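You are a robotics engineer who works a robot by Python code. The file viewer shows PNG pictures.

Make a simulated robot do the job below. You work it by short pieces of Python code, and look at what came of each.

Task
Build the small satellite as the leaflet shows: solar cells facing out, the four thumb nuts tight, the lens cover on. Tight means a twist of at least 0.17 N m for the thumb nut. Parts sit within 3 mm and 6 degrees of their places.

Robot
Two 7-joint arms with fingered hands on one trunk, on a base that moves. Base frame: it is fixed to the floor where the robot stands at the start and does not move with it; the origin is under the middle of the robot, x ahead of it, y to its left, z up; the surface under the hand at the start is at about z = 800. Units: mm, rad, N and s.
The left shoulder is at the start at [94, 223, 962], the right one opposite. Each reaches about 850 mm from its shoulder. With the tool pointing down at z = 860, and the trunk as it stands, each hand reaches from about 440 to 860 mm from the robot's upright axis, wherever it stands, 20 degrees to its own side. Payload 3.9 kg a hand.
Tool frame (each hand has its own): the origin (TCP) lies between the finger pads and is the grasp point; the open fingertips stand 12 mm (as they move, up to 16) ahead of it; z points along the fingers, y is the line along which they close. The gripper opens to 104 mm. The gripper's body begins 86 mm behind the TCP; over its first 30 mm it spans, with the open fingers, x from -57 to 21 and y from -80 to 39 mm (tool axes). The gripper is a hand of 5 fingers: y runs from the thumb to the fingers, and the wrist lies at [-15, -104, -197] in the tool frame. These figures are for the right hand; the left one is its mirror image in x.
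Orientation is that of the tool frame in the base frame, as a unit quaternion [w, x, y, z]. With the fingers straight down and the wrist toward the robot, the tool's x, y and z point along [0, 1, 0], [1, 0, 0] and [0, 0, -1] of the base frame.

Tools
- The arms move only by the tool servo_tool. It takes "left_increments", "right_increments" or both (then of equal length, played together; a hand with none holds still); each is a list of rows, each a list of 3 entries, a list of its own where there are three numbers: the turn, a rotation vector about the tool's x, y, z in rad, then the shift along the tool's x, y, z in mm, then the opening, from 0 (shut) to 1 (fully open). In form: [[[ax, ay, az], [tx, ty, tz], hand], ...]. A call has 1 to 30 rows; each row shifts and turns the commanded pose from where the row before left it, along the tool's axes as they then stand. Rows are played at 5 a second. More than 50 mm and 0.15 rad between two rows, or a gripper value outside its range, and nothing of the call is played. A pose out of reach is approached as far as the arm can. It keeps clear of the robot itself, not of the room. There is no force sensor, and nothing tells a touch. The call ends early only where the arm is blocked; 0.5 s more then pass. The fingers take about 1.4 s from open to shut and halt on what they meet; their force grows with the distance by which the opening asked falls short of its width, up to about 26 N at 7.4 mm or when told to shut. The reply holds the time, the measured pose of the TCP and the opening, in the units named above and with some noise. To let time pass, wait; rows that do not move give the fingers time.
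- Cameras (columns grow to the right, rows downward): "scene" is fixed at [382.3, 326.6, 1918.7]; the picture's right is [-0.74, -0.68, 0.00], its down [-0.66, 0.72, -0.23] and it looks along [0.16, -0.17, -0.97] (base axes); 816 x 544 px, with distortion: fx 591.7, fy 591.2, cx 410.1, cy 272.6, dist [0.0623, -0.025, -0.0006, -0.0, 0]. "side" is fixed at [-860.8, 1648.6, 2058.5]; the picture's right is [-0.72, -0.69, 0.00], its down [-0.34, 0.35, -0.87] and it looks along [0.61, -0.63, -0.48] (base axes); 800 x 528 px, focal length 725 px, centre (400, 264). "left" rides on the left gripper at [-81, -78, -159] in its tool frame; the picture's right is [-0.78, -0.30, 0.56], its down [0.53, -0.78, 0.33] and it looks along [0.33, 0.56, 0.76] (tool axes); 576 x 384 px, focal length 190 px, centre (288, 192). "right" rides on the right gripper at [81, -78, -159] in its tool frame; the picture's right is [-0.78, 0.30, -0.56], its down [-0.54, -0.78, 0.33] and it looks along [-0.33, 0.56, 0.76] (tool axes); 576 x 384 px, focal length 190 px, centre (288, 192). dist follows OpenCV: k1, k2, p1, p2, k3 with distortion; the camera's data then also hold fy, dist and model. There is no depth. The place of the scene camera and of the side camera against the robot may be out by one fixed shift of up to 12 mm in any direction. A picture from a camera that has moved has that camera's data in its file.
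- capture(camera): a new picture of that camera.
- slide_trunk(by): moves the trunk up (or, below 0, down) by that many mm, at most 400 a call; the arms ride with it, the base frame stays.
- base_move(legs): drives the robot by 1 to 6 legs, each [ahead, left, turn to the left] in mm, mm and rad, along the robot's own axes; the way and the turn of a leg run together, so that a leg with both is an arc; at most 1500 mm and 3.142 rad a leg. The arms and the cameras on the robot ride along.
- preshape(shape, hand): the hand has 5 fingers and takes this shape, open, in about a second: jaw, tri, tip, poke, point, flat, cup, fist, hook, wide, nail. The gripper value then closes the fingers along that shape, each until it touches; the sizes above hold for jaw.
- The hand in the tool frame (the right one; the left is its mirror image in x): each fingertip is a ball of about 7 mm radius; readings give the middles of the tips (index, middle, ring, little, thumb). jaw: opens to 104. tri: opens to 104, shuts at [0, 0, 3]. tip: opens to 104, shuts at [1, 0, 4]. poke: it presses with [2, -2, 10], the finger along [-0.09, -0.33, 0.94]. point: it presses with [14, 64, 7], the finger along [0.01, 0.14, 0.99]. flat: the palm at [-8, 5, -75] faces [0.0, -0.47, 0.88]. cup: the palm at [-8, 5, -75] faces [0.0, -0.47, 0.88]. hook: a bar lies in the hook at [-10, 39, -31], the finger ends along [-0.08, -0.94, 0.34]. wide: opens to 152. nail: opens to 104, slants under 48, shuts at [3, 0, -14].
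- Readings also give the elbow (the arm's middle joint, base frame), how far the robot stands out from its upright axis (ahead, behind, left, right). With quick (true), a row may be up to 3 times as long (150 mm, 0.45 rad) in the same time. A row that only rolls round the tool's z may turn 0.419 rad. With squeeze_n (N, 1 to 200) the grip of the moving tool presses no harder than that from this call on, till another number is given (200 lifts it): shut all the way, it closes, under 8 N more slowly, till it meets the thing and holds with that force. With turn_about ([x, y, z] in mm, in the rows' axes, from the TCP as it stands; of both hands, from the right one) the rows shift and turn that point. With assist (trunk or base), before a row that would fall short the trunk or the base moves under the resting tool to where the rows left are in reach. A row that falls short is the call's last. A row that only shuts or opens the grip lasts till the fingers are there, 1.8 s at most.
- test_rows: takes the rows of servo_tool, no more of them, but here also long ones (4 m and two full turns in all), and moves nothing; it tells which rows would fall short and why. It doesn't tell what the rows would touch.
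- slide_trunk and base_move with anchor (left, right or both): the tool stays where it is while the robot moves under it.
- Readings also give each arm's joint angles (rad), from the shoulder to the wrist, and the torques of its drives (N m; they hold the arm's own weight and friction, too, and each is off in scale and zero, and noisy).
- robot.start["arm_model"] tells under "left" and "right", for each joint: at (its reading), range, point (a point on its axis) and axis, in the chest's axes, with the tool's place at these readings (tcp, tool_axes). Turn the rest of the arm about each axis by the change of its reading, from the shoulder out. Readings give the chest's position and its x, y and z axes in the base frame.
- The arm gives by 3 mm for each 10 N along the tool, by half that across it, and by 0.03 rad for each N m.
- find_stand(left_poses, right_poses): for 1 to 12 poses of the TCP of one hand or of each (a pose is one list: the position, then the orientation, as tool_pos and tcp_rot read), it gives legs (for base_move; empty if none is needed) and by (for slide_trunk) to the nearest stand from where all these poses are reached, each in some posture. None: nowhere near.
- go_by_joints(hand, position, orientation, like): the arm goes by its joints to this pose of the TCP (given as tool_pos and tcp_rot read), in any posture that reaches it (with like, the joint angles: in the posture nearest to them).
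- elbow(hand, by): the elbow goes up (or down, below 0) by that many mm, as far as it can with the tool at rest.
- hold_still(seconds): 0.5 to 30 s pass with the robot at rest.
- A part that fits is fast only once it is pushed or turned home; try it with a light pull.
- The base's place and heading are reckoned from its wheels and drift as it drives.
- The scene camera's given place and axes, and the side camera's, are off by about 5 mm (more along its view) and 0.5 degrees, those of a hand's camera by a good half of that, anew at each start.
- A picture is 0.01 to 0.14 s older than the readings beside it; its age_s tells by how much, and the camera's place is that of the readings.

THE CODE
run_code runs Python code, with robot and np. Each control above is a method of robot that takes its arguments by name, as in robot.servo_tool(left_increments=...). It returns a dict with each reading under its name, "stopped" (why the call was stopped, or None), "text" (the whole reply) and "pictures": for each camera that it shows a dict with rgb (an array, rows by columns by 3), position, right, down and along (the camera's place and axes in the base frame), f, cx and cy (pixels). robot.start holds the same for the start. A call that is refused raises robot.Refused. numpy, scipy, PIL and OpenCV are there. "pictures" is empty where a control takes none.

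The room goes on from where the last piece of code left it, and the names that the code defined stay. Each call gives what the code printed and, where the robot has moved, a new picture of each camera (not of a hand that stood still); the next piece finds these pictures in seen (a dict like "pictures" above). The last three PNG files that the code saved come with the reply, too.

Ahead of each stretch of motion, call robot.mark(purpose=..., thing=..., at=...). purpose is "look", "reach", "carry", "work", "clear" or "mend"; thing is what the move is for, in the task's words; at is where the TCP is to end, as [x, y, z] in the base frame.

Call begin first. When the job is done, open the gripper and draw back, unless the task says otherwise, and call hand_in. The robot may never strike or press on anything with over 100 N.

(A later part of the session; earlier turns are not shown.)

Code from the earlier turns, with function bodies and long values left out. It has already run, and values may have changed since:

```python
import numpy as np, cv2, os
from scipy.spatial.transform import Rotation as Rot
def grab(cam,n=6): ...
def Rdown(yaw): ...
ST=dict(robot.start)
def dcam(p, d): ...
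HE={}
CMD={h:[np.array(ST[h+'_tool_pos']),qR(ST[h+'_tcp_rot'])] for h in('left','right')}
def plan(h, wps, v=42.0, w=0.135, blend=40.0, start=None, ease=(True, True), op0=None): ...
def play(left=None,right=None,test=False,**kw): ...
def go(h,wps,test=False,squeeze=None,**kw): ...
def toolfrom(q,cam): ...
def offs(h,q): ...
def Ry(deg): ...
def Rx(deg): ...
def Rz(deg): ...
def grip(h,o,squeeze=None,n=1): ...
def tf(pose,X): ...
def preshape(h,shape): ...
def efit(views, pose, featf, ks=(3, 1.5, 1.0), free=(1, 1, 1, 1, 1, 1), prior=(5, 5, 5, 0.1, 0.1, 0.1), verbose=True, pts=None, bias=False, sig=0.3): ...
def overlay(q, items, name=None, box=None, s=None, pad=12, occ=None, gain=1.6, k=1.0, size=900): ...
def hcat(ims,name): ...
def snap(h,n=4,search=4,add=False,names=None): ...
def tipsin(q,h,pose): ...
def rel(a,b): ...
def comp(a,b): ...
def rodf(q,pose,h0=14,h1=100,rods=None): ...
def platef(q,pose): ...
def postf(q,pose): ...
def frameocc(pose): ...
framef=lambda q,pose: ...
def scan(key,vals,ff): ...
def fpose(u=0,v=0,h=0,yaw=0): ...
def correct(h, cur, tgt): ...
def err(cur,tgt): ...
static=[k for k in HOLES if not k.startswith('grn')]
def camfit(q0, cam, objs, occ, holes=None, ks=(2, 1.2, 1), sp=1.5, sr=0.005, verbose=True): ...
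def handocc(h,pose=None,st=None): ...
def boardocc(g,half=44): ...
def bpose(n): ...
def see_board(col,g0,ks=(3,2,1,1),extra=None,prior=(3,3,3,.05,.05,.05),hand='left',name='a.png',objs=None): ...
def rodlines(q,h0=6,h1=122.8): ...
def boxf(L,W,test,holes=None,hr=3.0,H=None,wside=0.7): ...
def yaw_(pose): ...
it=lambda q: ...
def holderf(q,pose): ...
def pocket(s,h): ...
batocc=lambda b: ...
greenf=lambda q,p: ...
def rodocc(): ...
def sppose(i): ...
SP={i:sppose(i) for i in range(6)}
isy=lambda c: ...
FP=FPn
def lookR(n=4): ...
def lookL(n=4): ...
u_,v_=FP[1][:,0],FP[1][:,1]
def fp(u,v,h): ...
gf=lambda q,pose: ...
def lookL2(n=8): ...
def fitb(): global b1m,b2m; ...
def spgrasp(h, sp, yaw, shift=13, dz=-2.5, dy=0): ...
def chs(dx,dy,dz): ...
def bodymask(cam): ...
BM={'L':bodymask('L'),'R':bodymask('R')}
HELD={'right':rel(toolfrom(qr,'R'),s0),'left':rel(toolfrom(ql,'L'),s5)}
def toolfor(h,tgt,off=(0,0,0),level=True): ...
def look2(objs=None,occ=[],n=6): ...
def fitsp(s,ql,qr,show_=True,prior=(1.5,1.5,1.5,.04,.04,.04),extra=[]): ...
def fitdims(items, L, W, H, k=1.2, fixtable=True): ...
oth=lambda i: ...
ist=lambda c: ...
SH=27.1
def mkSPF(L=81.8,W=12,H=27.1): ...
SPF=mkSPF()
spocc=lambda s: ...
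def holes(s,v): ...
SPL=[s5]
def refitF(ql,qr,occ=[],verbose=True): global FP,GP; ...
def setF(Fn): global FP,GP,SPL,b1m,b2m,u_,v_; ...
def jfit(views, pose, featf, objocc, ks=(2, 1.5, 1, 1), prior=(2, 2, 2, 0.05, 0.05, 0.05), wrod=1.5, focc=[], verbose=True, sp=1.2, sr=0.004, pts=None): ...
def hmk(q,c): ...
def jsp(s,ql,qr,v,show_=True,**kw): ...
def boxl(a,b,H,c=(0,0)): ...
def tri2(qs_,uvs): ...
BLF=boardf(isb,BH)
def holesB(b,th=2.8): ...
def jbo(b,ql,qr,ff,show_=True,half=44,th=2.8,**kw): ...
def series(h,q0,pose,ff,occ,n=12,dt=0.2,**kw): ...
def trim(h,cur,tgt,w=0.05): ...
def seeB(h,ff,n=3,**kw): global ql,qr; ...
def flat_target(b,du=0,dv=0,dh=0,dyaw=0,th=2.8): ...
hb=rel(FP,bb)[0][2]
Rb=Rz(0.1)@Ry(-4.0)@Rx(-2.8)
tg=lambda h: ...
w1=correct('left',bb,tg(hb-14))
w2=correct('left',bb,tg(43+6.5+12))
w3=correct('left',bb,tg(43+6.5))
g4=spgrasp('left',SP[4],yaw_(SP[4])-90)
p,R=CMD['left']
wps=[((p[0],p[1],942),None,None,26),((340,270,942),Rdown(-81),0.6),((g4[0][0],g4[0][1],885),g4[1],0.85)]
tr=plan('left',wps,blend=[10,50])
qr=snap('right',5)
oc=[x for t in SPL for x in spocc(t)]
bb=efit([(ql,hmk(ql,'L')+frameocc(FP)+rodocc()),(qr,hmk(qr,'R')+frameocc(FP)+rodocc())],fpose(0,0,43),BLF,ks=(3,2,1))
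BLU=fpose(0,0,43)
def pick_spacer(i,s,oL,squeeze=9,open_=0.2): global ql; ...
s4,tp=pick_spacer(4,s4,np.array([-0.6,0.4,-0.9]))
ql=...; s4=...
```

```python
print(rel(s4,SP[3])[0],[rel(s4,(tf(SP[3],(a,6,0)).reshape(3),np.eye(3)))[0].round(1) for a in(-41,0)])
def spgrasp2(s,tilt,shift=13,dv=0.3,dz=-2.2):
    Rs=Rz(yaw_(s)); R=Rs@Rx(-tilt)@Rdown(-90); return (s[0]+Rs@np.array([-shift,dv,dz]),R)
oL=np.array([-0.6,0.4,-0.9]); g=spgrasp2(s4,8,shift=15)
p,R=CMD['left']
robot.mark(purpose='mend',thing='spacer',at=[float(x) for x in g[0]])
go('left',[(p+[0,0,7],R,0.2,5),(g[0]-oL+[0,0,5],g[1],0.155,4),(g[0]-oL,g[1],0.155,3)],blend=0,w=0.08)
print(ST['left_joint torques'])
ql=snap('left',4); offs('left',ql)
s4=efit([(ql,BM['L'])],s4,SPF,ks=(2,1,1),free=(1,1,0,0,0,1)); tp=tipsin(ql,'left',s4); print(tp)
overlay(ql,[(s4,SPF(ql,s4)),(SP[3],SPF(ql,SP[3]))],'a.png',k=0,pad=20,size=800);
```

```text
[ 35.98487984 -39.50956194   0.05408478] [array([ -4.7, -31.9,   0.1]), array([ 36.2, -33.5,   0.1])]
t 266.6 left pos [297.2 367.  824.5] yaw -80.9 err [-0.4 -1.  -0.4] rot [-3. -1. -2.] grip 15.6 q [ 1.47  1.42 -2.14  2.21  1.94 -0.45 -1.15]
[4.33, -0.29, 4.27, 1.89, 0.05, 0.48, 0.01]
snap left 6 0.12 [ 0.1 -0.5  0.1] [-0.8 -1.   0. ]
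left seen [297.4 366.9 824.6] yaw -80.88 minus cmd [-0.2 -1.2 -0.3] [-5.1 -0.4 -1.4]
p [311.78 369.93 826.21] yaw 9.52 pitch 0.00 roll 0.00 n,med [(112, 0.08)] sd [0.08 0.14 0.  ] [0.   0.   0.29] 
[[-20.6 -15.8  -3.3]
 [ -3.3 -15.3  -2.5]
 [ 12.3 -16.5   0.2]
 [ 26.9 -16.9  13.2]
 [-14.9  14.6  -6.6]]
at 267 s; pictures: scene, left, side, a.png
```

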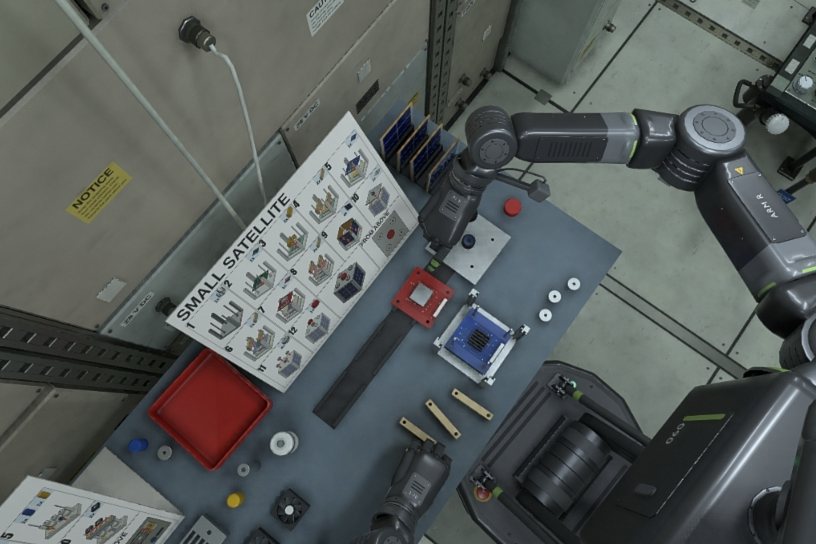

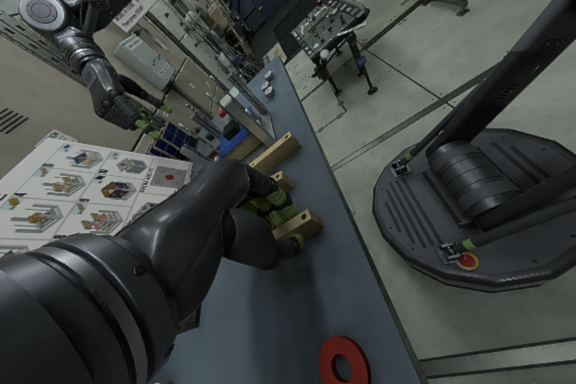

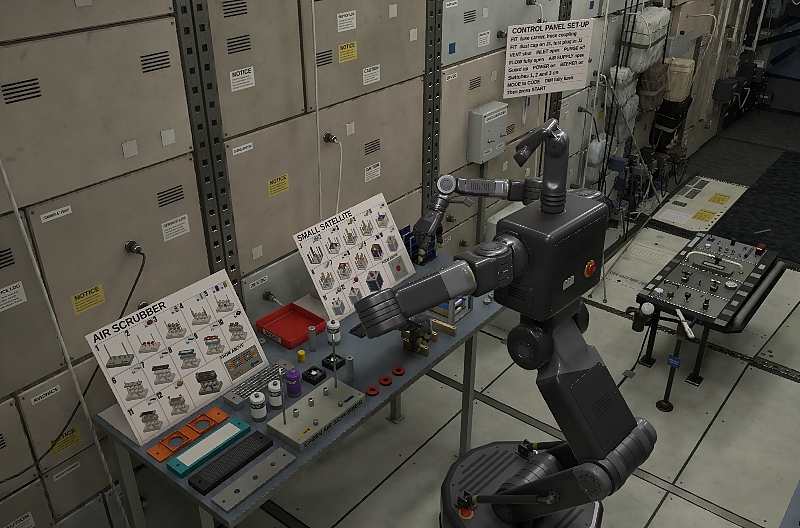

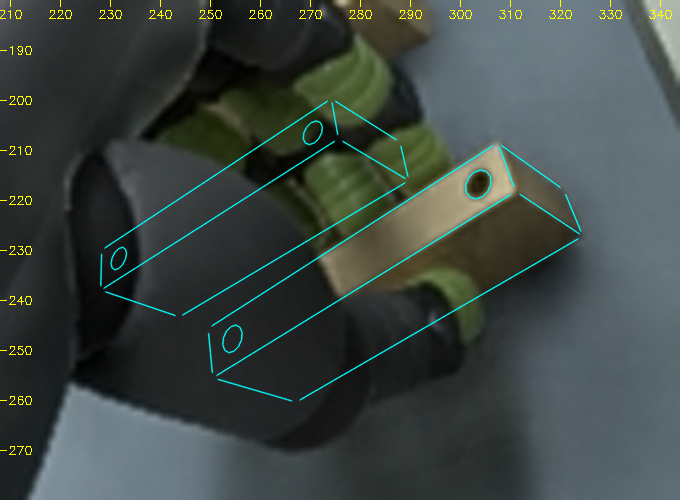

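```python
p,R=CMD['left']; p=p+[-0.15,1.0,-1.2]
play(left=[(p,R,0.155),(p,R,0.06)],squeeze_n=8); print(ST['left_fingertips'])
ql=snap('left',3); s4=efit([(ql,BM['L'])],s4,SPF,ks=(4,3,2,1,1),prior=(2,2,.3,.05,.01,.1)); print(tipsin(ql,'left',s4))
HELD['left']=rel(toolfrom(ql,'L'),s4)
robot.mark(purpose='carry',thing='spacer',at=[float(x) for x in fp(-15,34,70)])
if ST['left_grip_width']>7:
    go('left',[(p+[0,3,36],R,None,12)])
    ql=snap('left',3); s4=efit([(ql,BM['L'])],comp(toolfrom(ql,'L'),HELD['left']),SPF,ks=(4,3,2,1,1),prior=(1.5,1.5,.5,.1,.05,.1)); print(tipsin(ql,'left',s4))
overlay(ql,[(s4,SPF(ql,s4))],'a.png',k=1,pad=20,size=800);
```

```text
t 270.3 left pos [296.5 367.3 821.6] yaw -80.9 err [-0.9 -1.7 -2.1] rot [-1.  1. -2.] grip 10.6 q [ 1.46  1.41 -2.14  2.2   1.93 -0.45 -1.15]
[[-6.2, 12.5, 3.7], [10.8, 11.2, 2.9], [27.4, 7.8, 0.3], [42.0, 8.5, -12.8], [-1.3, -11.6, 1.5]]
snap left 8 0.27 [ 1.6 -0.1 -2.4] [-5.2 -1.2 -0.3]
p [310.44 372.29 826.2 ] yaw 18.09 pitch 0.06 roll -1.59 n,med [(99, 0.09)] sd [0.19 0.28 0.29] [0.72 0.4  0.44] 
[[-23.1  -9.4  -5.4]
 [ -6.1 -10.6  -4.7]
 [ 10.9  -9.5  -2.5]
 [ 25.5 -11.   10.5]
 [-14.5  13.8  -5.8]]
t 271.9 left pos [297.1 372.  856.1] yaw -80.9 err [-0.3 -0.  -3.6] rot [-1.  1. -2.] grip 9.4 q [ 1.52  1.49 -2.08  2.27  1.92 -0.56 -1.08]
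snap left 6 0.05 [0.3 0.1 0.1] [-1.4  1.4 -0.5]
p [311.23 375.51 861.17] yaw 17.01 pitch 0.91 roll -2.24 n,med [(113, 0.09)] sd [0.24 0.35 0.44] [0.37 0.41 0.45] 
[[-22.2  -9.7  -6. ]
 [ -6.3 -11.2  -6.4]
 [ 11.1 -11.4  -2.9]
 [ 25.3 -11.3  10.5]
 [-15.   12.7  -7.7]]
at 272 s; pictures: scene, left, side, a.png
```

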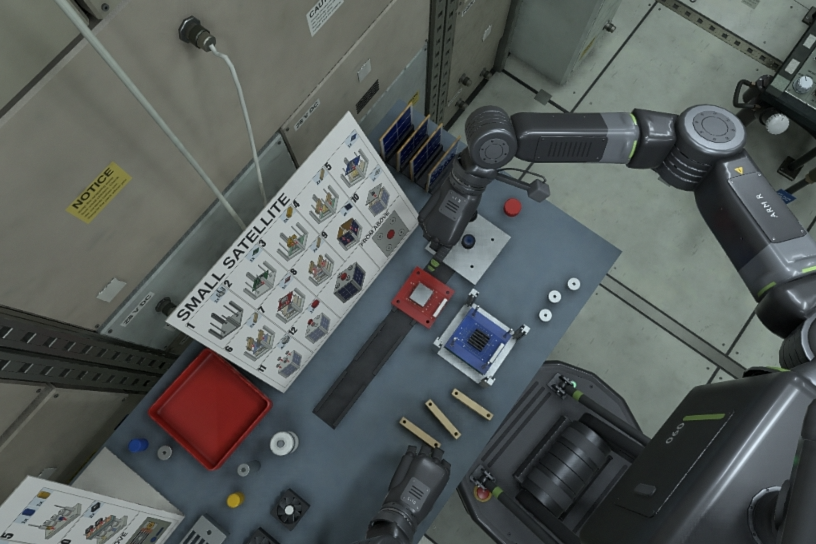

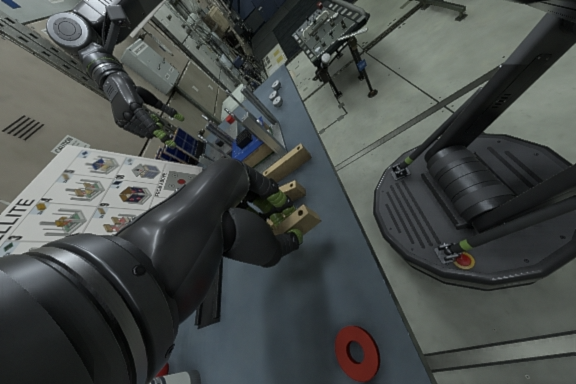

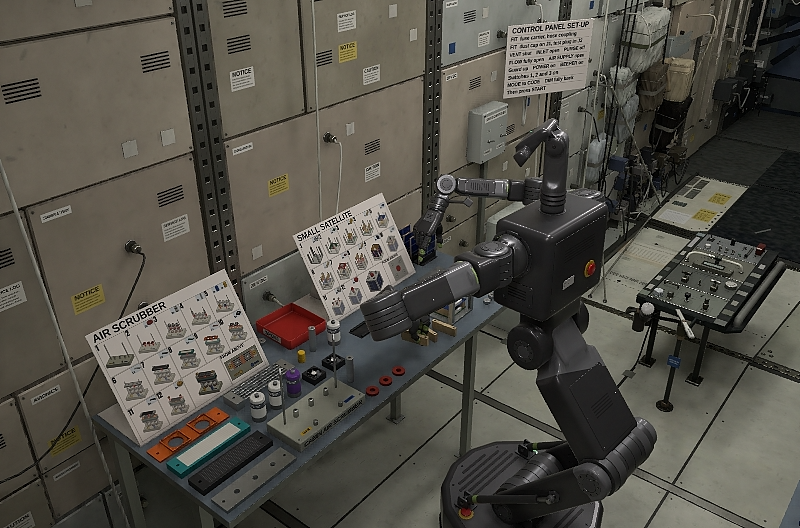

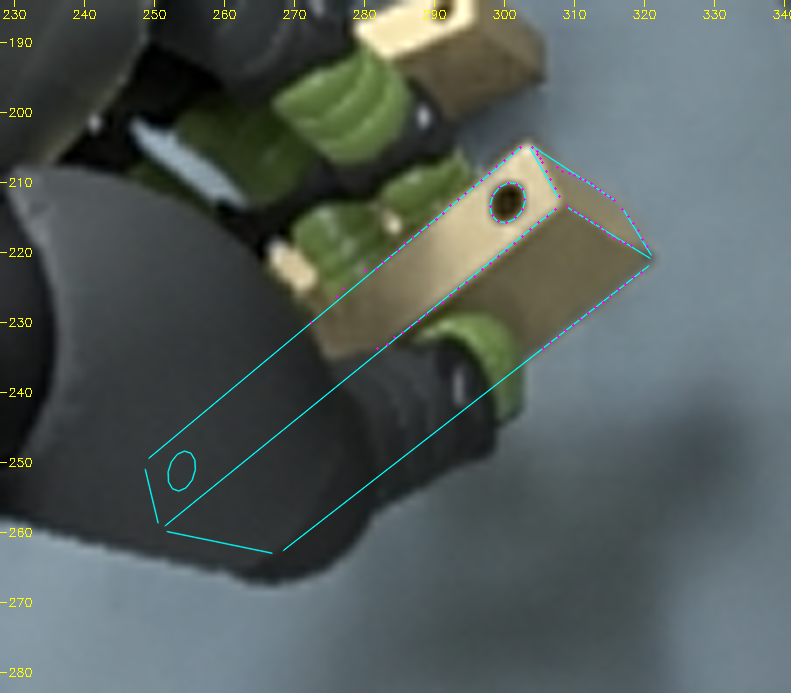

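```python
HELD['left']=rel(toolfrom(ql,'L'),s4)
def carry_sp(v,via=None,off=(0.6,-0.3,-1.4),clear=5.5):
    tL=toolfor('left',fpose(0,v,122.8+clear+SH),off,level=False); p,R=CMD['left']
    via=via if via is not None else np.array([0.45*p[0]+0.55*tL[0][0],max(275,min(p[1],290)),tL[0][2]+5])
    wps=[(via,tL[1],None),(tL[0]+[0,0,5],tL[1],None,36),(tL[0],tL[1],None,7)]
    tr=plan('left',wps,blend=[30,4]); print([rel(FP,t[:2])[0].round(0).tolist() for t in tr]); return tr
def seeS(v,h='left',n=3,**kw):
    global ql,qr
    ql=snap('left',n); qr=snap('right',n); q=ql if h=='left' else qr
    s,ql,qr=jsp(comp(toolfrom(q,h[0].upper()),HELD[h]),ql,qr,v,**{'ks':(3,2,1.5,1),**kw}); q=ql if h=='left' else qr; offs(h,q)
    d=rel(comp(toolfrom(q,h[0].upper()),HELD[h]),s); print(' in-hand change',d[0].round(2),np.degrees(Rot.from_matrix(d[1]).as_rotvec()).round(2)); return s
def jsp(s,ql,qr,v,show_=True,**kw):
    oc=[x for t in SPL for x in spocc(t)]+EXTRA
    s,(ql,qr)=jfit([(ql,BM['L']+frameocc(FP),hmk(ql,'L')),(qr,BM['R']+frameocc(FP),hmk(qr,'R'))],s,SPF,spocc,focc=oc,**kw); holes(s,v)
    if show_: hcat([overlay(q,[(s,SPF(q,s)),(FP,rodf(q,FP,80,122.8,[(34,v),(-34,v)]))],None,k=1,occ=o,pad=8,size=650) for q,o in((ql,BM['L']),(qr,BM['R']))],'a.png')
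    return s,ql,qr
EXTRA=boardocc(BLU)+[('box',BLU,(-15,-15,0),(15,15,16))]
play(left=carry_sp(34))
s4=seeS(34)
```

```text
[[-60.0, 227.0, 69.0], [-53.0, 204.0, 96.0], [-44.0, 179.0, 124.0], [-36.0, 152.0, 150.0], [-30.0, 120.0, 158.0], [-24.0, 87.0, 158.0], [-19.0, 54.0, 158.0], [-16.0, 36.0, 156.0], [-16.0, 36.0, 153.0]]
t 277.1 left pos [366.2 177.6 950.6] yaw -91.6 err [-0.2 -2.  -2.7] rot [-2. -1.  0.] grip 9.1 q [ 1.75  0.76 -1.9   2.16  1.77 -0.6  -0.36]
snap left 8 0.06 [ 1.1 -0.1 -1.1] [-1.3  1.5  0.1]
snap right 15 0.11 [ 0.4  0.5 -1.3] [-0.1  2.7 -1.7]
p [380.58 179.74 956.02] yaw 6.74 pitch -0.67 roll -0.84 [[(103, 0.12), (204, 0.11)], [(96, 0.18), (238, 0.17)]] sd [0.11 0.19 0.15] [0.38 0.17 0.26] cam [[-0.2, 0.0, 0.1], [0.5, 0.2, 0.2]] bias [0.07 0.04]
 bottom holes minus rod tips [[-1.33, -0.03, 5.91], [-1.34, 0.47, 6.71]]  top [[-1.65, 0.36], [-1.66, 0.86]]
left seen [365.8 178.3 951.4] yaw -91.58 minus cmd [-0.6 -1.3 -1.9] [-1.1 -1.3  1. ]
 in-hand change [-0.34  1.47  1.29] [-0.77 -0.61  0.36]
at 278 s; pictures: scene, left, side, a.png
```

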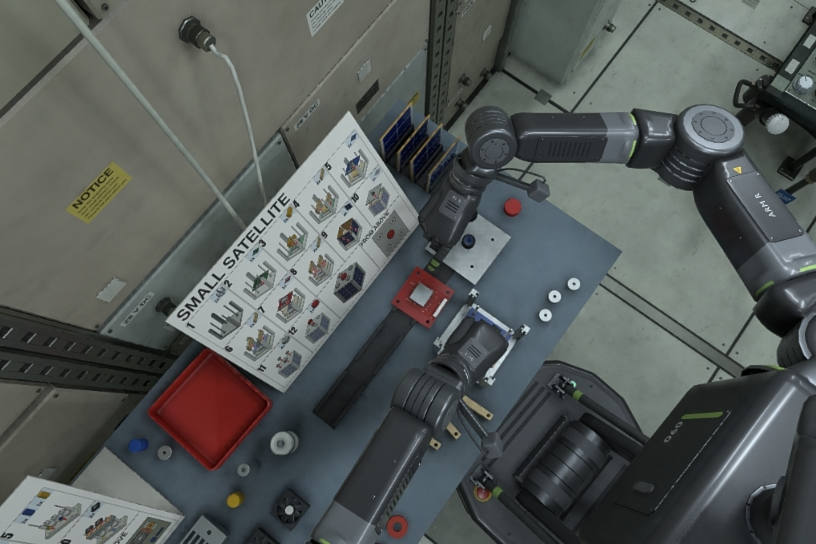

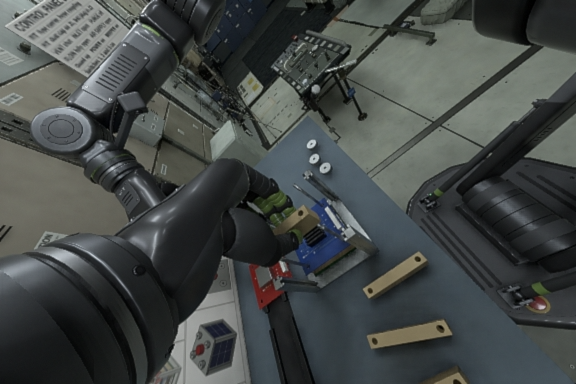

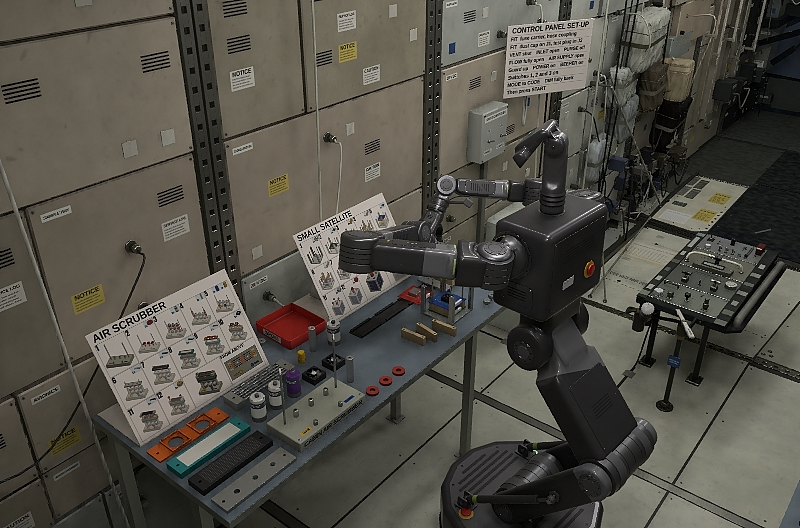

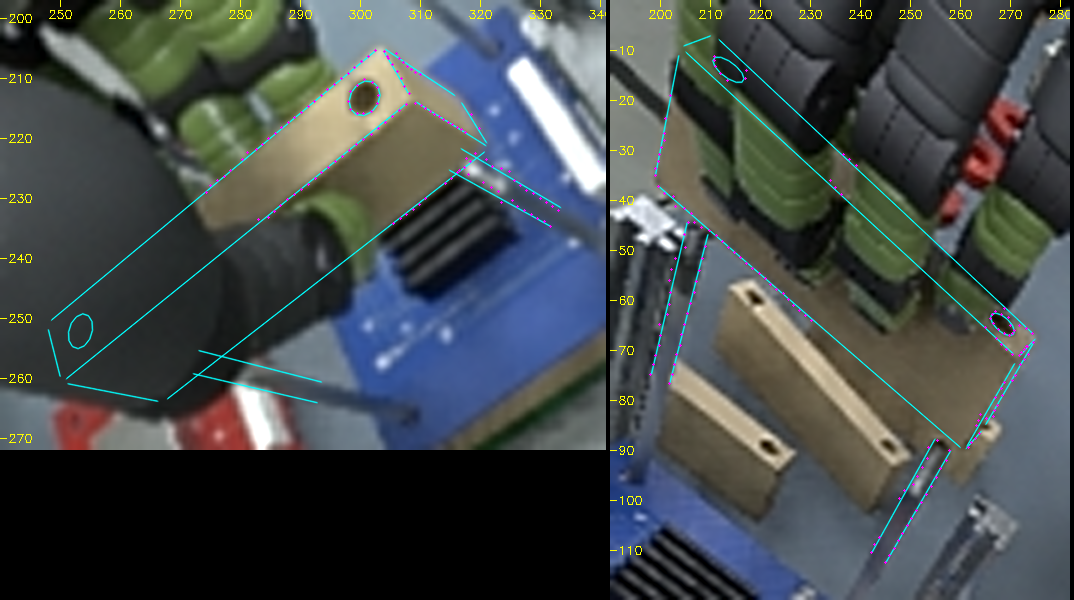

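```python
def sperr(s,v):
    P=(tf(s,np.array([[-34,0,-SH],[34,0,-SH]]))-FP[0])@FP[1]; return P-[[-34,v,122.8],[34,v,122.8]]
def sptgt(v,hb,du=0,dv=0): return fpose(du,v+dv,122.8+hb+SH)
trim('left',s4,sptgt(34,2.2,0,-0.4))
s4=seeS(34); e=sperr(s4,34)
if np.linalg.norm(e[:,:2],axis=1).max()<0.6:
    HELD['left']=rel(toolfrom(ql,'L'),s4); p,R=CMD['left']; d=-(e.mean(0)[:2]*0.5)@np.array([u_,v_])
    go('left',[(p+d-[0,0,e[:,2].max()+5],R,None,2.5)]); s4=seeS(34)
```

```text
t 281.2 left pos [366.7 176.6 947.2] yaw -91.9 err [-1.4 -2.3 -2.1] rot [-3. -1.  1.] grip 10.9 q [ 1.74  0.75 -1.9   2.14  1.79 -0.62 -0.39]
snap left 9 0.11 [ 0.1 -0.7 -0.9] [ 1.  -1.4 -0.1]
snap right 14 0.12 [ 0.5  0.2 -1.2] [-1.1  1.9 -2.5]
p [382.36 178.9  951.74] yaw 5.51 pitch 1.78 roll 0.15 [[(101, 0.08), (204, 0.1)], [(89, 0.18), (238, 0.17)]] sd [0.1  0.19 0.15] [0.37 0.19 0.25] cam [[-0.3, -0.3, 0.0], [0.6, 0.3, 0.3]] bias [-0.02  0.02]
 bottom holes minus rod tips [[-0.81, 0.14, 3.1], [-0.84, -0.81, 0.98]]  top [[0.03, 0.06], [-0.0, -0.89]]
left seen [367.4 177.9 946.8] yaw -92.01 minus cmd [-0.7 -1.  -2.5] [-2.5 -1.6 -0.5]
 in-hand change [ 0.08 -0.3   0.44] [ 0.24  1.79 -0.72]
at 282 s; pictures: scene, left, side, a.png
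```

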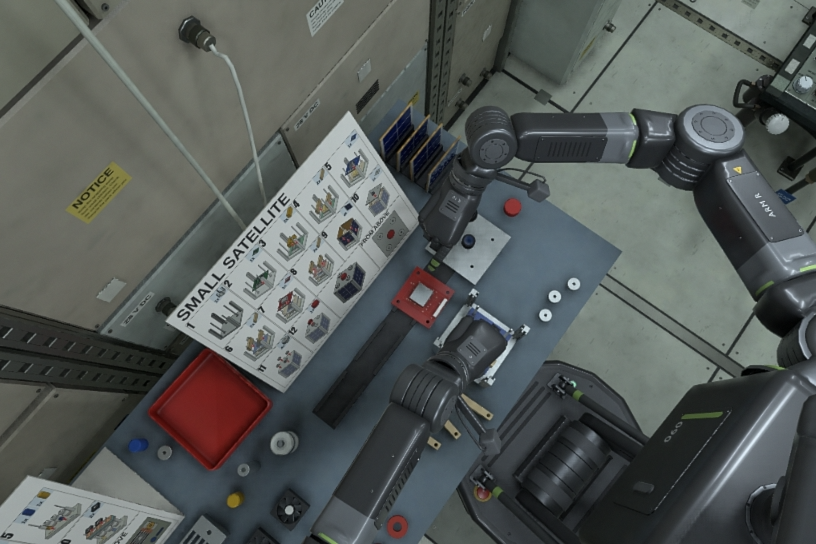

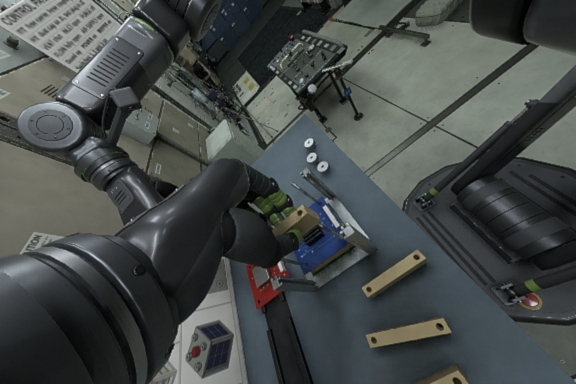

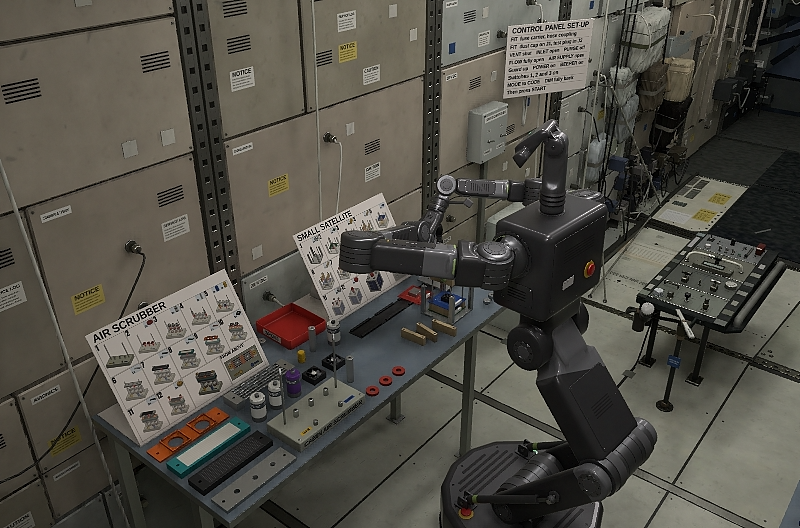

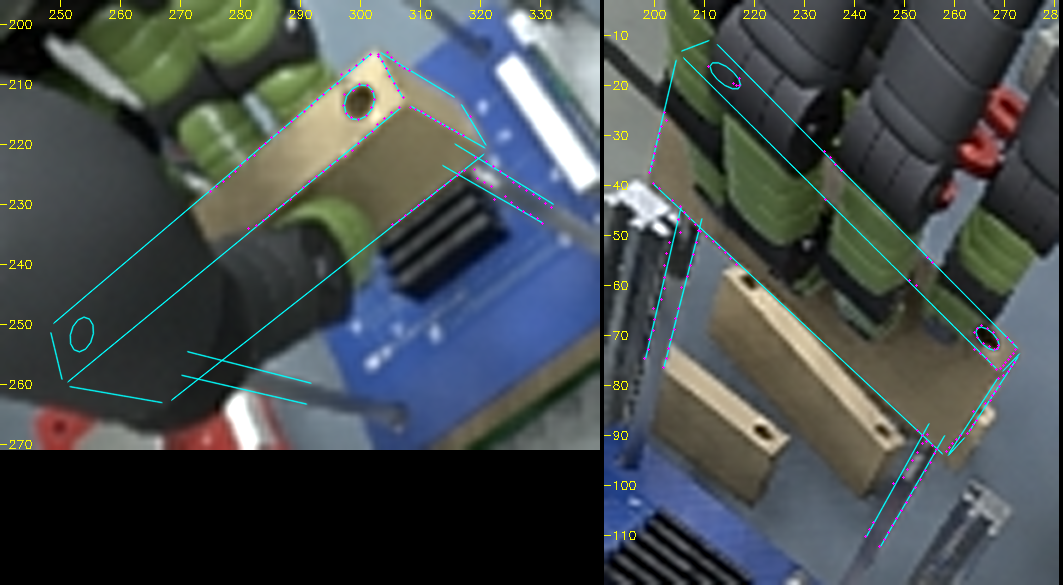

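```python
def thread_sp(s,v,h='left',down=5.5,du=0,dv=0):
    HELD[h]=rel(toolfrom(ql if h=='left' else qr,h[0].upper()),s)
    bot=comp(s,(np.array([0,0,-SH]),np.eye(3))); e=rel(FP,bot)
    tg=comp(FP,(np.array([du,v+dv,e[0][2]]),Rz(-yaw_(e))@e[1])); p,R=correct(h,bot,tg)
    go(h,[(p,R,None,1.5),(p-[0,0,down],R,None,2)],blend=0,w=0.02); print(ST[h+'_joint torques'])
thread_sp(s4,34,down=5.5)
s4=seeS(34)
```

```text
t 285.4 left pos [367.4 177.2 941.5] yaw -91.4 err [-1.5 -1.9 -2.3] rot [-1. -3. -3.] grip 9.6 q [ 1.73  0.75 -1.91  2.14  1.77 -0.61 -0.37]
[11.18, -1.1, 6.1, -0.22, 0.07, 0.85, 0.03]
snap left 8 0.08 [0.1 0.4 0.1] [0.3 0.3 0.7]
snap right 13 0.08 [ 0.5  0.3 -1.1] [-0.7  2.1 -2.1]
p [381.13 179.83 947.74] yaw 8.38 pitch -4.03 roll 0.63 [[(96, 0.08), (190, 0.11)], [(81, 0.28), (245, 0.18)]] sd [0.11 0.2  0.17] [0.38 0.2  0.25] cam [[-0.1, -0.2, 0.1], [0.5, 0.3, 0.2]] bias [ 0.01 -0.04]
 bottom holes minus rod tips [[0.9, -0.22, -4.29], [0.69, 2.23, 0.48]]  top [[-0.99, -0.58], [-1.2, 1.86]]
left seen [367.4 178.4 942.1] yaw -91.34 minus cmd [-1.5 -0.7 -1.8] [-2.7 -0.3 -2.8]
 in-hand change [-1.23  0.34  0.73] [ 0.52 -5.86  2.24]
at 287 s; pictures: scene, left, side, a.png
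```

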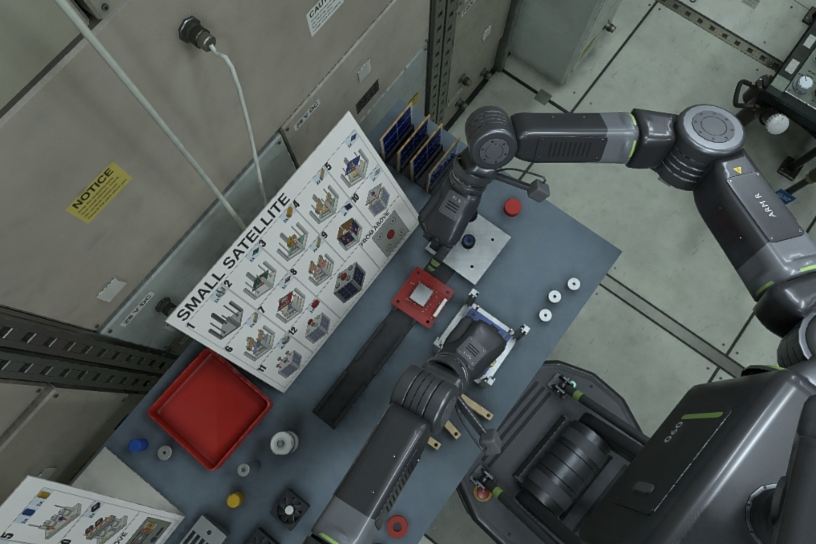

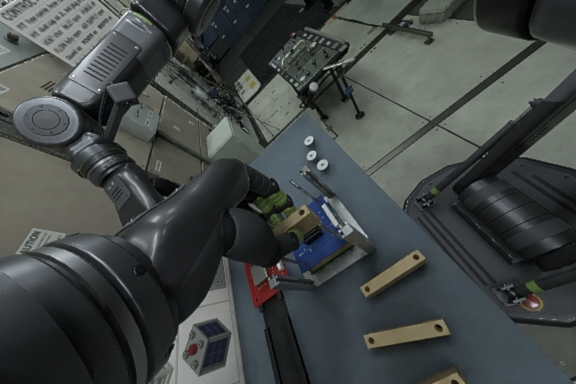

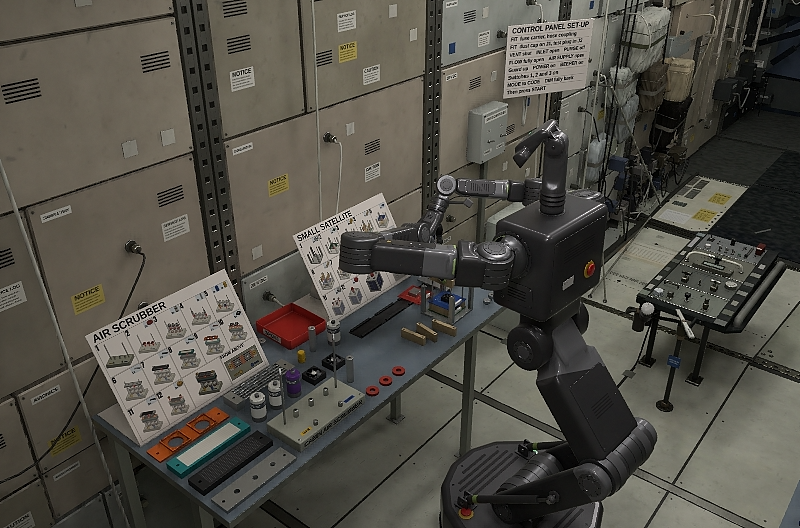

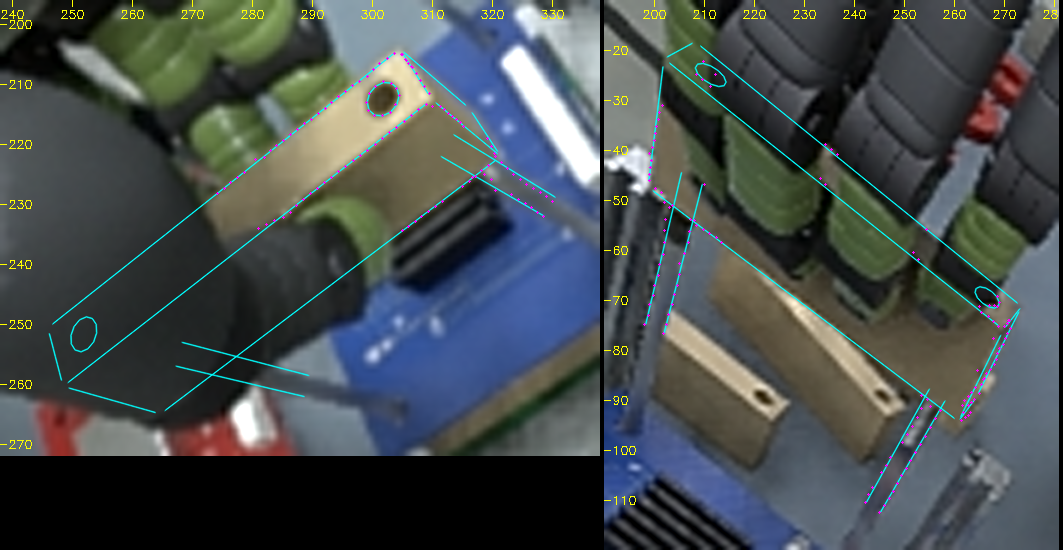

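```python
def swing(h,c,deg,shift=(0,0,0)):
    p,R=CMD[h]; D=Rz(deg); return (c+D@(p-c)+np.array(shift,float),D@R)
HELD['left']=rel(toolfrom(ql,'L'),s4)
c=fp(-34,34,120)
p,R=swing('left',c,-2.2,-0.5*u_)
go('left',[(p,R,None,1),(p-[0,0,1.5],R,None,1.5)],w=0.012,blend=0); print(ST['left_joint torques'])
s4=seeS(34,ks=(4,3,2,1.5,1))
```

```text
t 290.3 left pos [368.2 176.1 941.3] yaw -93.2 err [-0.3 -2.2 -1. ] rot [-3. -0.  3.] grip 8.3 q [ 1.71  0.74 -1.89  2.12  1.81 -0.63 -0.44]
[11.87, -1.57, 6.64, -0.33, 0.07, 1.05, -0.06]
snap left 9 0.09 [-1.  -0.3 -0.2] [ 0.1  0.4 -0.2]
snap right 13 0.1 [ 0.5  0.2 -1.1] [-1.2  1.9 -2.4]
p [382.83 178.86 945.65] yaw 6.43 pitch -1.11 roll 0.24 [[(100, 0.08), (201, 0.11)], [(91, 0.23), (243, 0.16)]] sd [0.11 0.18 0.15] [0.36 0.19 0.24] cam [[-0.1, -0.2, 0.0], [0.3, 0.3, 0.1]] bias [0.03 0.02]
 bottom holes minus rod tips [[1.01, -0.46, -4.72], [1.0, -0.33, -3.41]]  top [[0.49, -0.57], [0.47, -0.44]]
left seen [368.3 177.5 940.8] yaw -93.22 minus cmd [-0.2 -0.7 -1.5] [-2.2  2.7  2.5]
 in-hand change [ 0.73  0.3  -0.85] [-0.43  2.75 -0.08]
at 291 s; pictures: scene, side, a.png
```

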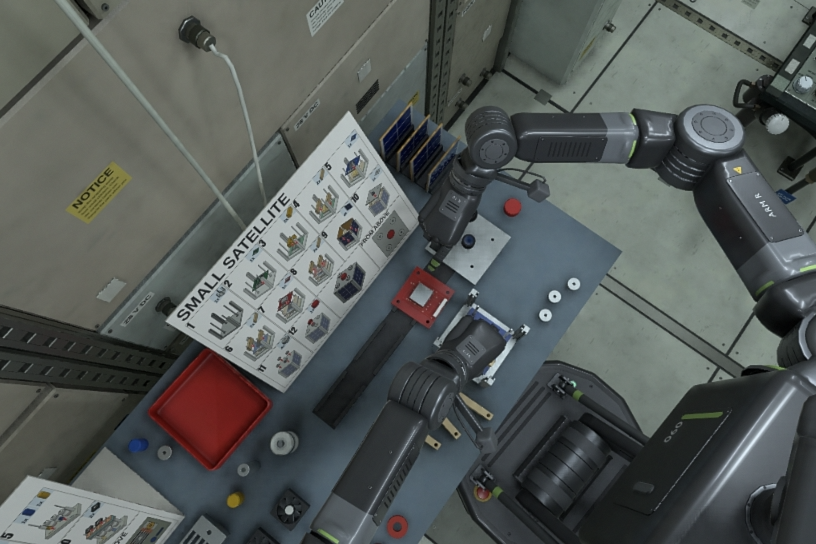

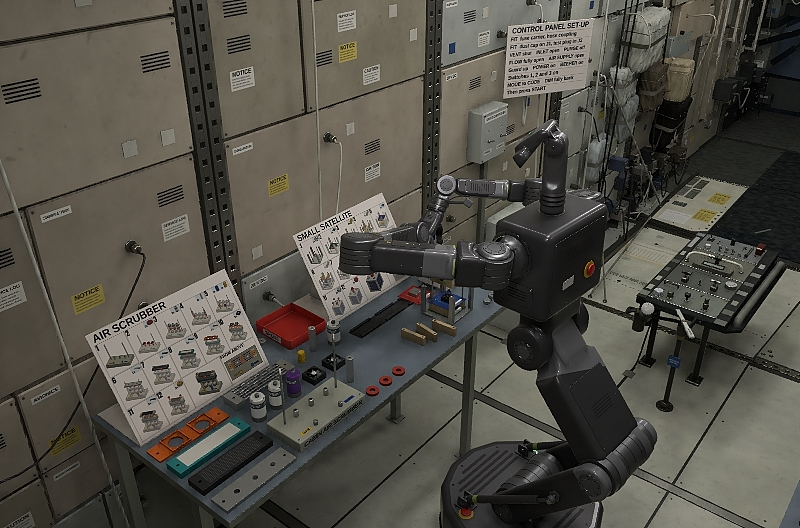

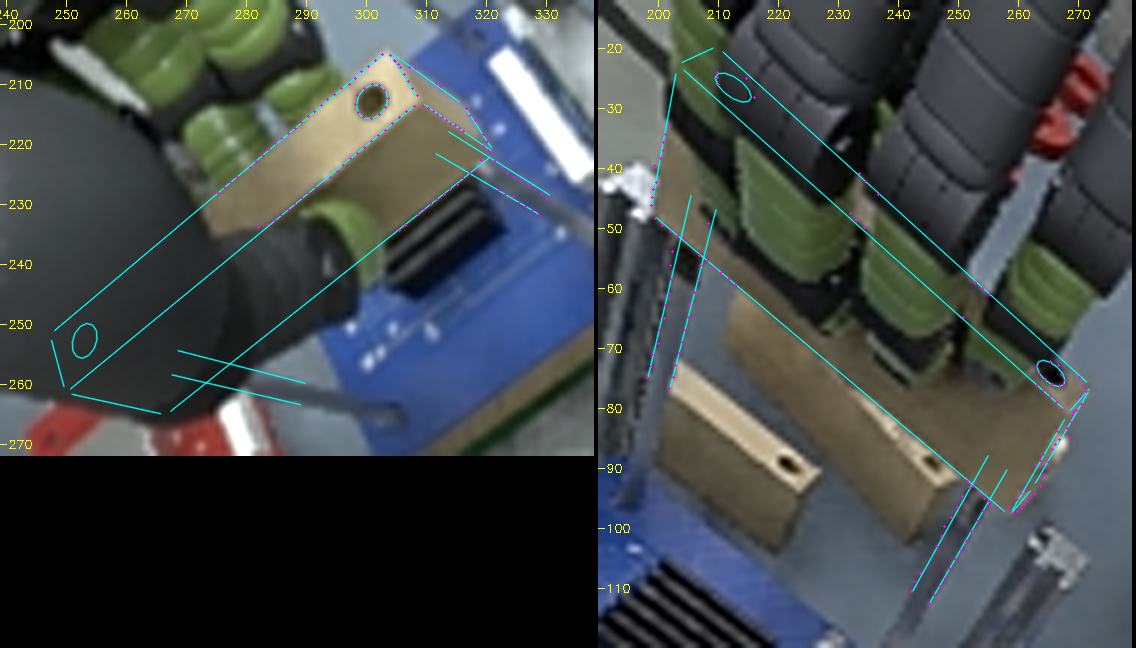

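```python
def slide_sp(s,v,htop,h='left',du=0):
    HELD[h]=rel(toolfrom(ql if h=='left' else qr,h[0].upper()),s); h0=rel(FP,s)[0][2]
    w=[correct(h,s,fpose(du,v,x)) for x in(h0-8,htop+10,htop)]
    go(h,[(*w[0],None,6),(*w[1],None,20),(*w[2],None,7)],blend=0); print(ST[h+'_joint torques'])
slide_sp(s4,34,70+5,du=0.4)
robot.mark(purpose='clear',thing='spacer',at=[float(x) for x in CMD['left'][0]+[0,0,70]])
grip('left',0.18,200)
ql=snap('left',3); qr=snap('right',3); offs('left',ql)
s4=efit([(ql,BM['L']+frameocc(FP)),(qr,BM['R']+frameocc(FP)+EXTRA)],fpose(0,34,70),SPF,ks=(2.5,1.5,1),prior=(.5,.5,3,.01,.01,.01)); err(s4,fpose(0,34,70))
qs=dcam(grab('scene',6),HE['S'])
for i in(1,2,3): print(i,end=' '); efit([(ql,BM['L']+oth(i)),(qs,[])],SP[i],SPF,ks=(2.5,1.5,1),free=(1,1,0,0,0,1))
print([rel(SP[3],(tf(SP[2],(a,6,0)).reshape(3),np.eye(3)))[0].round(1) for a in(-41,0,41)])
print([rel(SP[2],(tf(SP[1],(a,6,0)).reshape(3),np.eye(3)))[0].round(1) for a in(-41,0,41)])
print([rel(SP[1],(fp(a,b,100),np.eye(3)))[0].round(1) for a,b in((-60,60),(-45.5,60))])
```

```text
t 295.1 left pos [366.9 177.5 870. ] yaw -93.6 err [-1.4 -1.3 -1.8] rot [-2.  3. -4.] grip 8.6 q [ 1.57  0.71 -1.96  2.04  1.74 -0.53 -0.52]
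[11.55, -1.14, 6.35, 1.18, 0.28, 0.82, -0.04]
t 296.4 left pos [366.4 177.7 869.7] yaw -93.6 err [-1.9 -1.1 -2.1] rot [-0.  1. -4.] grip 18.4 q [ 1.57  0.71 -1.96  2.04  1.74 -0.53 -0.52]
[[-6.7, 17.1, 4.2], [12.0, 15.6, 3.4], [28.4, 16.8, 1.5], [43.7, 19.0, -12.3], [0.3, -17.3, 3.1]]
snap left 8 0.05 [-1.1 -0.1  0.9] [ 0.9  1.4 -1. ]
snap right 11 0.08 [ 0.5  0.4 -1.1] [-0.6  1.9 -2. ]
left seen [367.1 178.8 870.6] yaw -93.63 minus cmd [-1.2  0.  -1.2] [-1.5  2.4 -4.4]
p [381.72 179.38 870.17] yaw 5.38 pitch 0.04 roll 0.13 n,med [(66, 0.1), (49, 0.2)] sd [0.13 0.13 0.19] [0.4  0.32 0.28] 
  error u,v,h [-0.57  0.12  0.36] rot deg [ 0.13  0.04 -0.94]
1 p [318.76 236.63 826.28] yaw 8.19 pitch 0.00 roll 0.00 n,med [(224, 0.09), (181, 0.16)] sd [0.05 0.03 0.  ] [0.   0.   0.06] 
2 p [340.39 290.82 826.27] yaw -5.80 pitch 0.00 roll 0.00 n,med [(192, 0.11), (122, 0.18)] sd [0.04 0.02 0.  ] [0.   0.   0.05] 
3 p [353.89 336.54 826.27] yaw 7.76 pitch 0.00 roll 0.00 n,med [None, (87, 0.05)] sd [0.18 0.2  0.  ] [0.   0.   0.41] 
[array([-57.5, -30.1,   0. ]), array([-17.5, -39.1,   0. ]), array([ 22.5, -48. ,   0. ])]
[array([-57.2, -60.3,   0. ]), array([-17.4, -50.3,   0. ]), array([ 22.3, -40.3,   0. ])]
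[array([ -4.6, -37.4,  73.5]), array([  9.9, -37.9,  73.5])]
at 299 s; pictures: scene, left, side
```

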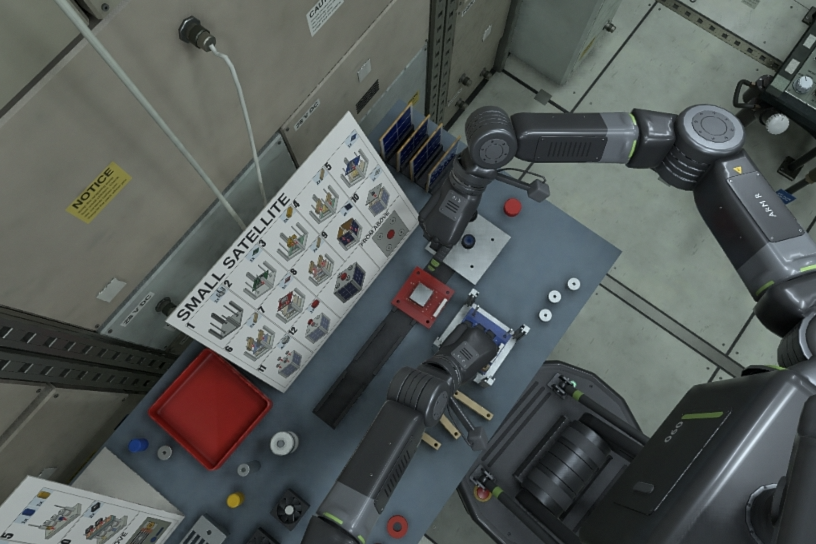

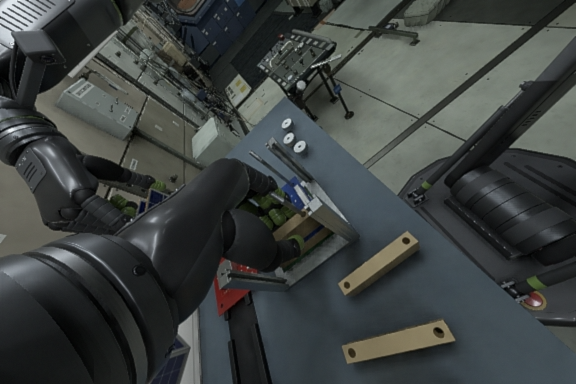

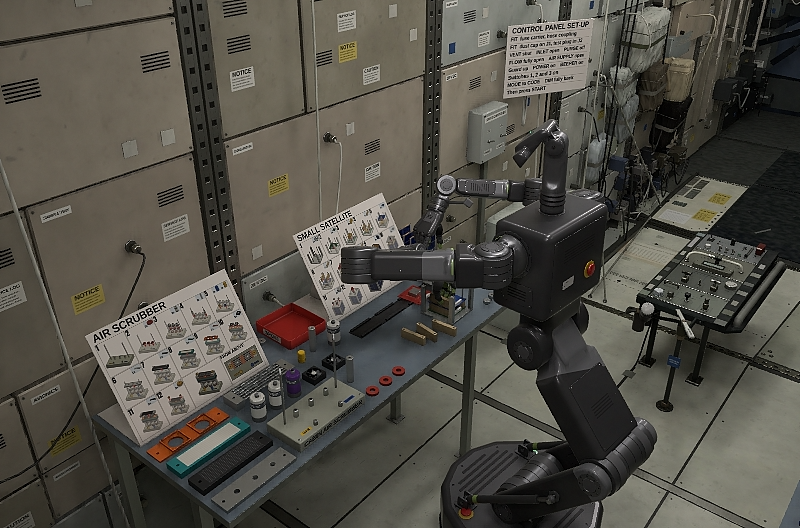

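```python
SPL.append(fpose(0,34,70.2))
for n in('sp3a','sp3b'): static.remove(n)
s3=(np.array([353.89,336.54,826.27]),Rz(7.76)); oL=np.array([-0.5,-0.8,-1.6])
g=spgrasp2(s3,5,shift=14,dv=0.3,dz=-2.2); p,R=CMD['left']
wps=[((p[0],p[1],948),None,None,28),((350,290,940),g[1],0.17),(g[0]-oL+[0,0,26],g[1],0.17,34)]
tr=plan('left',wps,blend=[10,40]); print([rel(FP,t[:2])[0].round(0).tolist() for t in tr])
robot.mark(purpose='reach',thing='spacer',at=[float(x) for x in g[0]])
play(left=[(a,b,0.18) for a,b,c in tr])
ql=snap('left',4); oL,_=offs('left',ql)
s3=efit([(ql,BM['L'])],s3,SPF,ks=(3,2,1,1),free=(1,1,0,0,0,1)); print(tipsin(ql,'left',s3))
overlay(ql,[(s3,SPF(ql,s3))],'a.png',k=1,pad=20,size=600);
```

```text
[[-14.0, 35.0, 81.0], [-14.0, 35.0, 105.0], [-14.0, 35.0, 132.0], [-15.0, 55.0, 147.0], [-17.0, 95.0, 144.0], [-19.0, 134.0, 137.0], [-21.0, 160.0, 115.0], [-23.0, 175.0, 87.0], [-24.0, 189.0, 61.0], [-24.0, 194.0, 52.0]]
t 302.6 left pos [340.2 333.  850.1] yaw -82.3 err [-0.3 -2.7 -1.6] rot [-1.  2. -1.] grip 20.1 q [ 1.51  1.25 -2.02  2.18  1.79 -0.54 -0.83]
snap left 7 0.14 [ 0.6  0.4 -1.8] [-0.8  1.8 -0.4]
left seen [340.1 335.8 851. ] yaw -82.21 minus cmd [-0.4  0.  -0.6] [0.5 4.1 0.2]
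p [354.1  336.97 826.27] yaw 8.03 pitch 0.00 roll 0.00 n,med [(103, 0.09)] sd [0.1  0.17 0.  ] [0.   0.   0.35] 
[[-21.  -16.6  22. ]
 [ -3.  -16.8  22. ]
 [ 13.4 -16.6  24.5]
 [ 29.6 -17.3  38.5]
 [-13.7  17.8  20.2]]
at 303 s; pictures: scene, left, side, a.png
```

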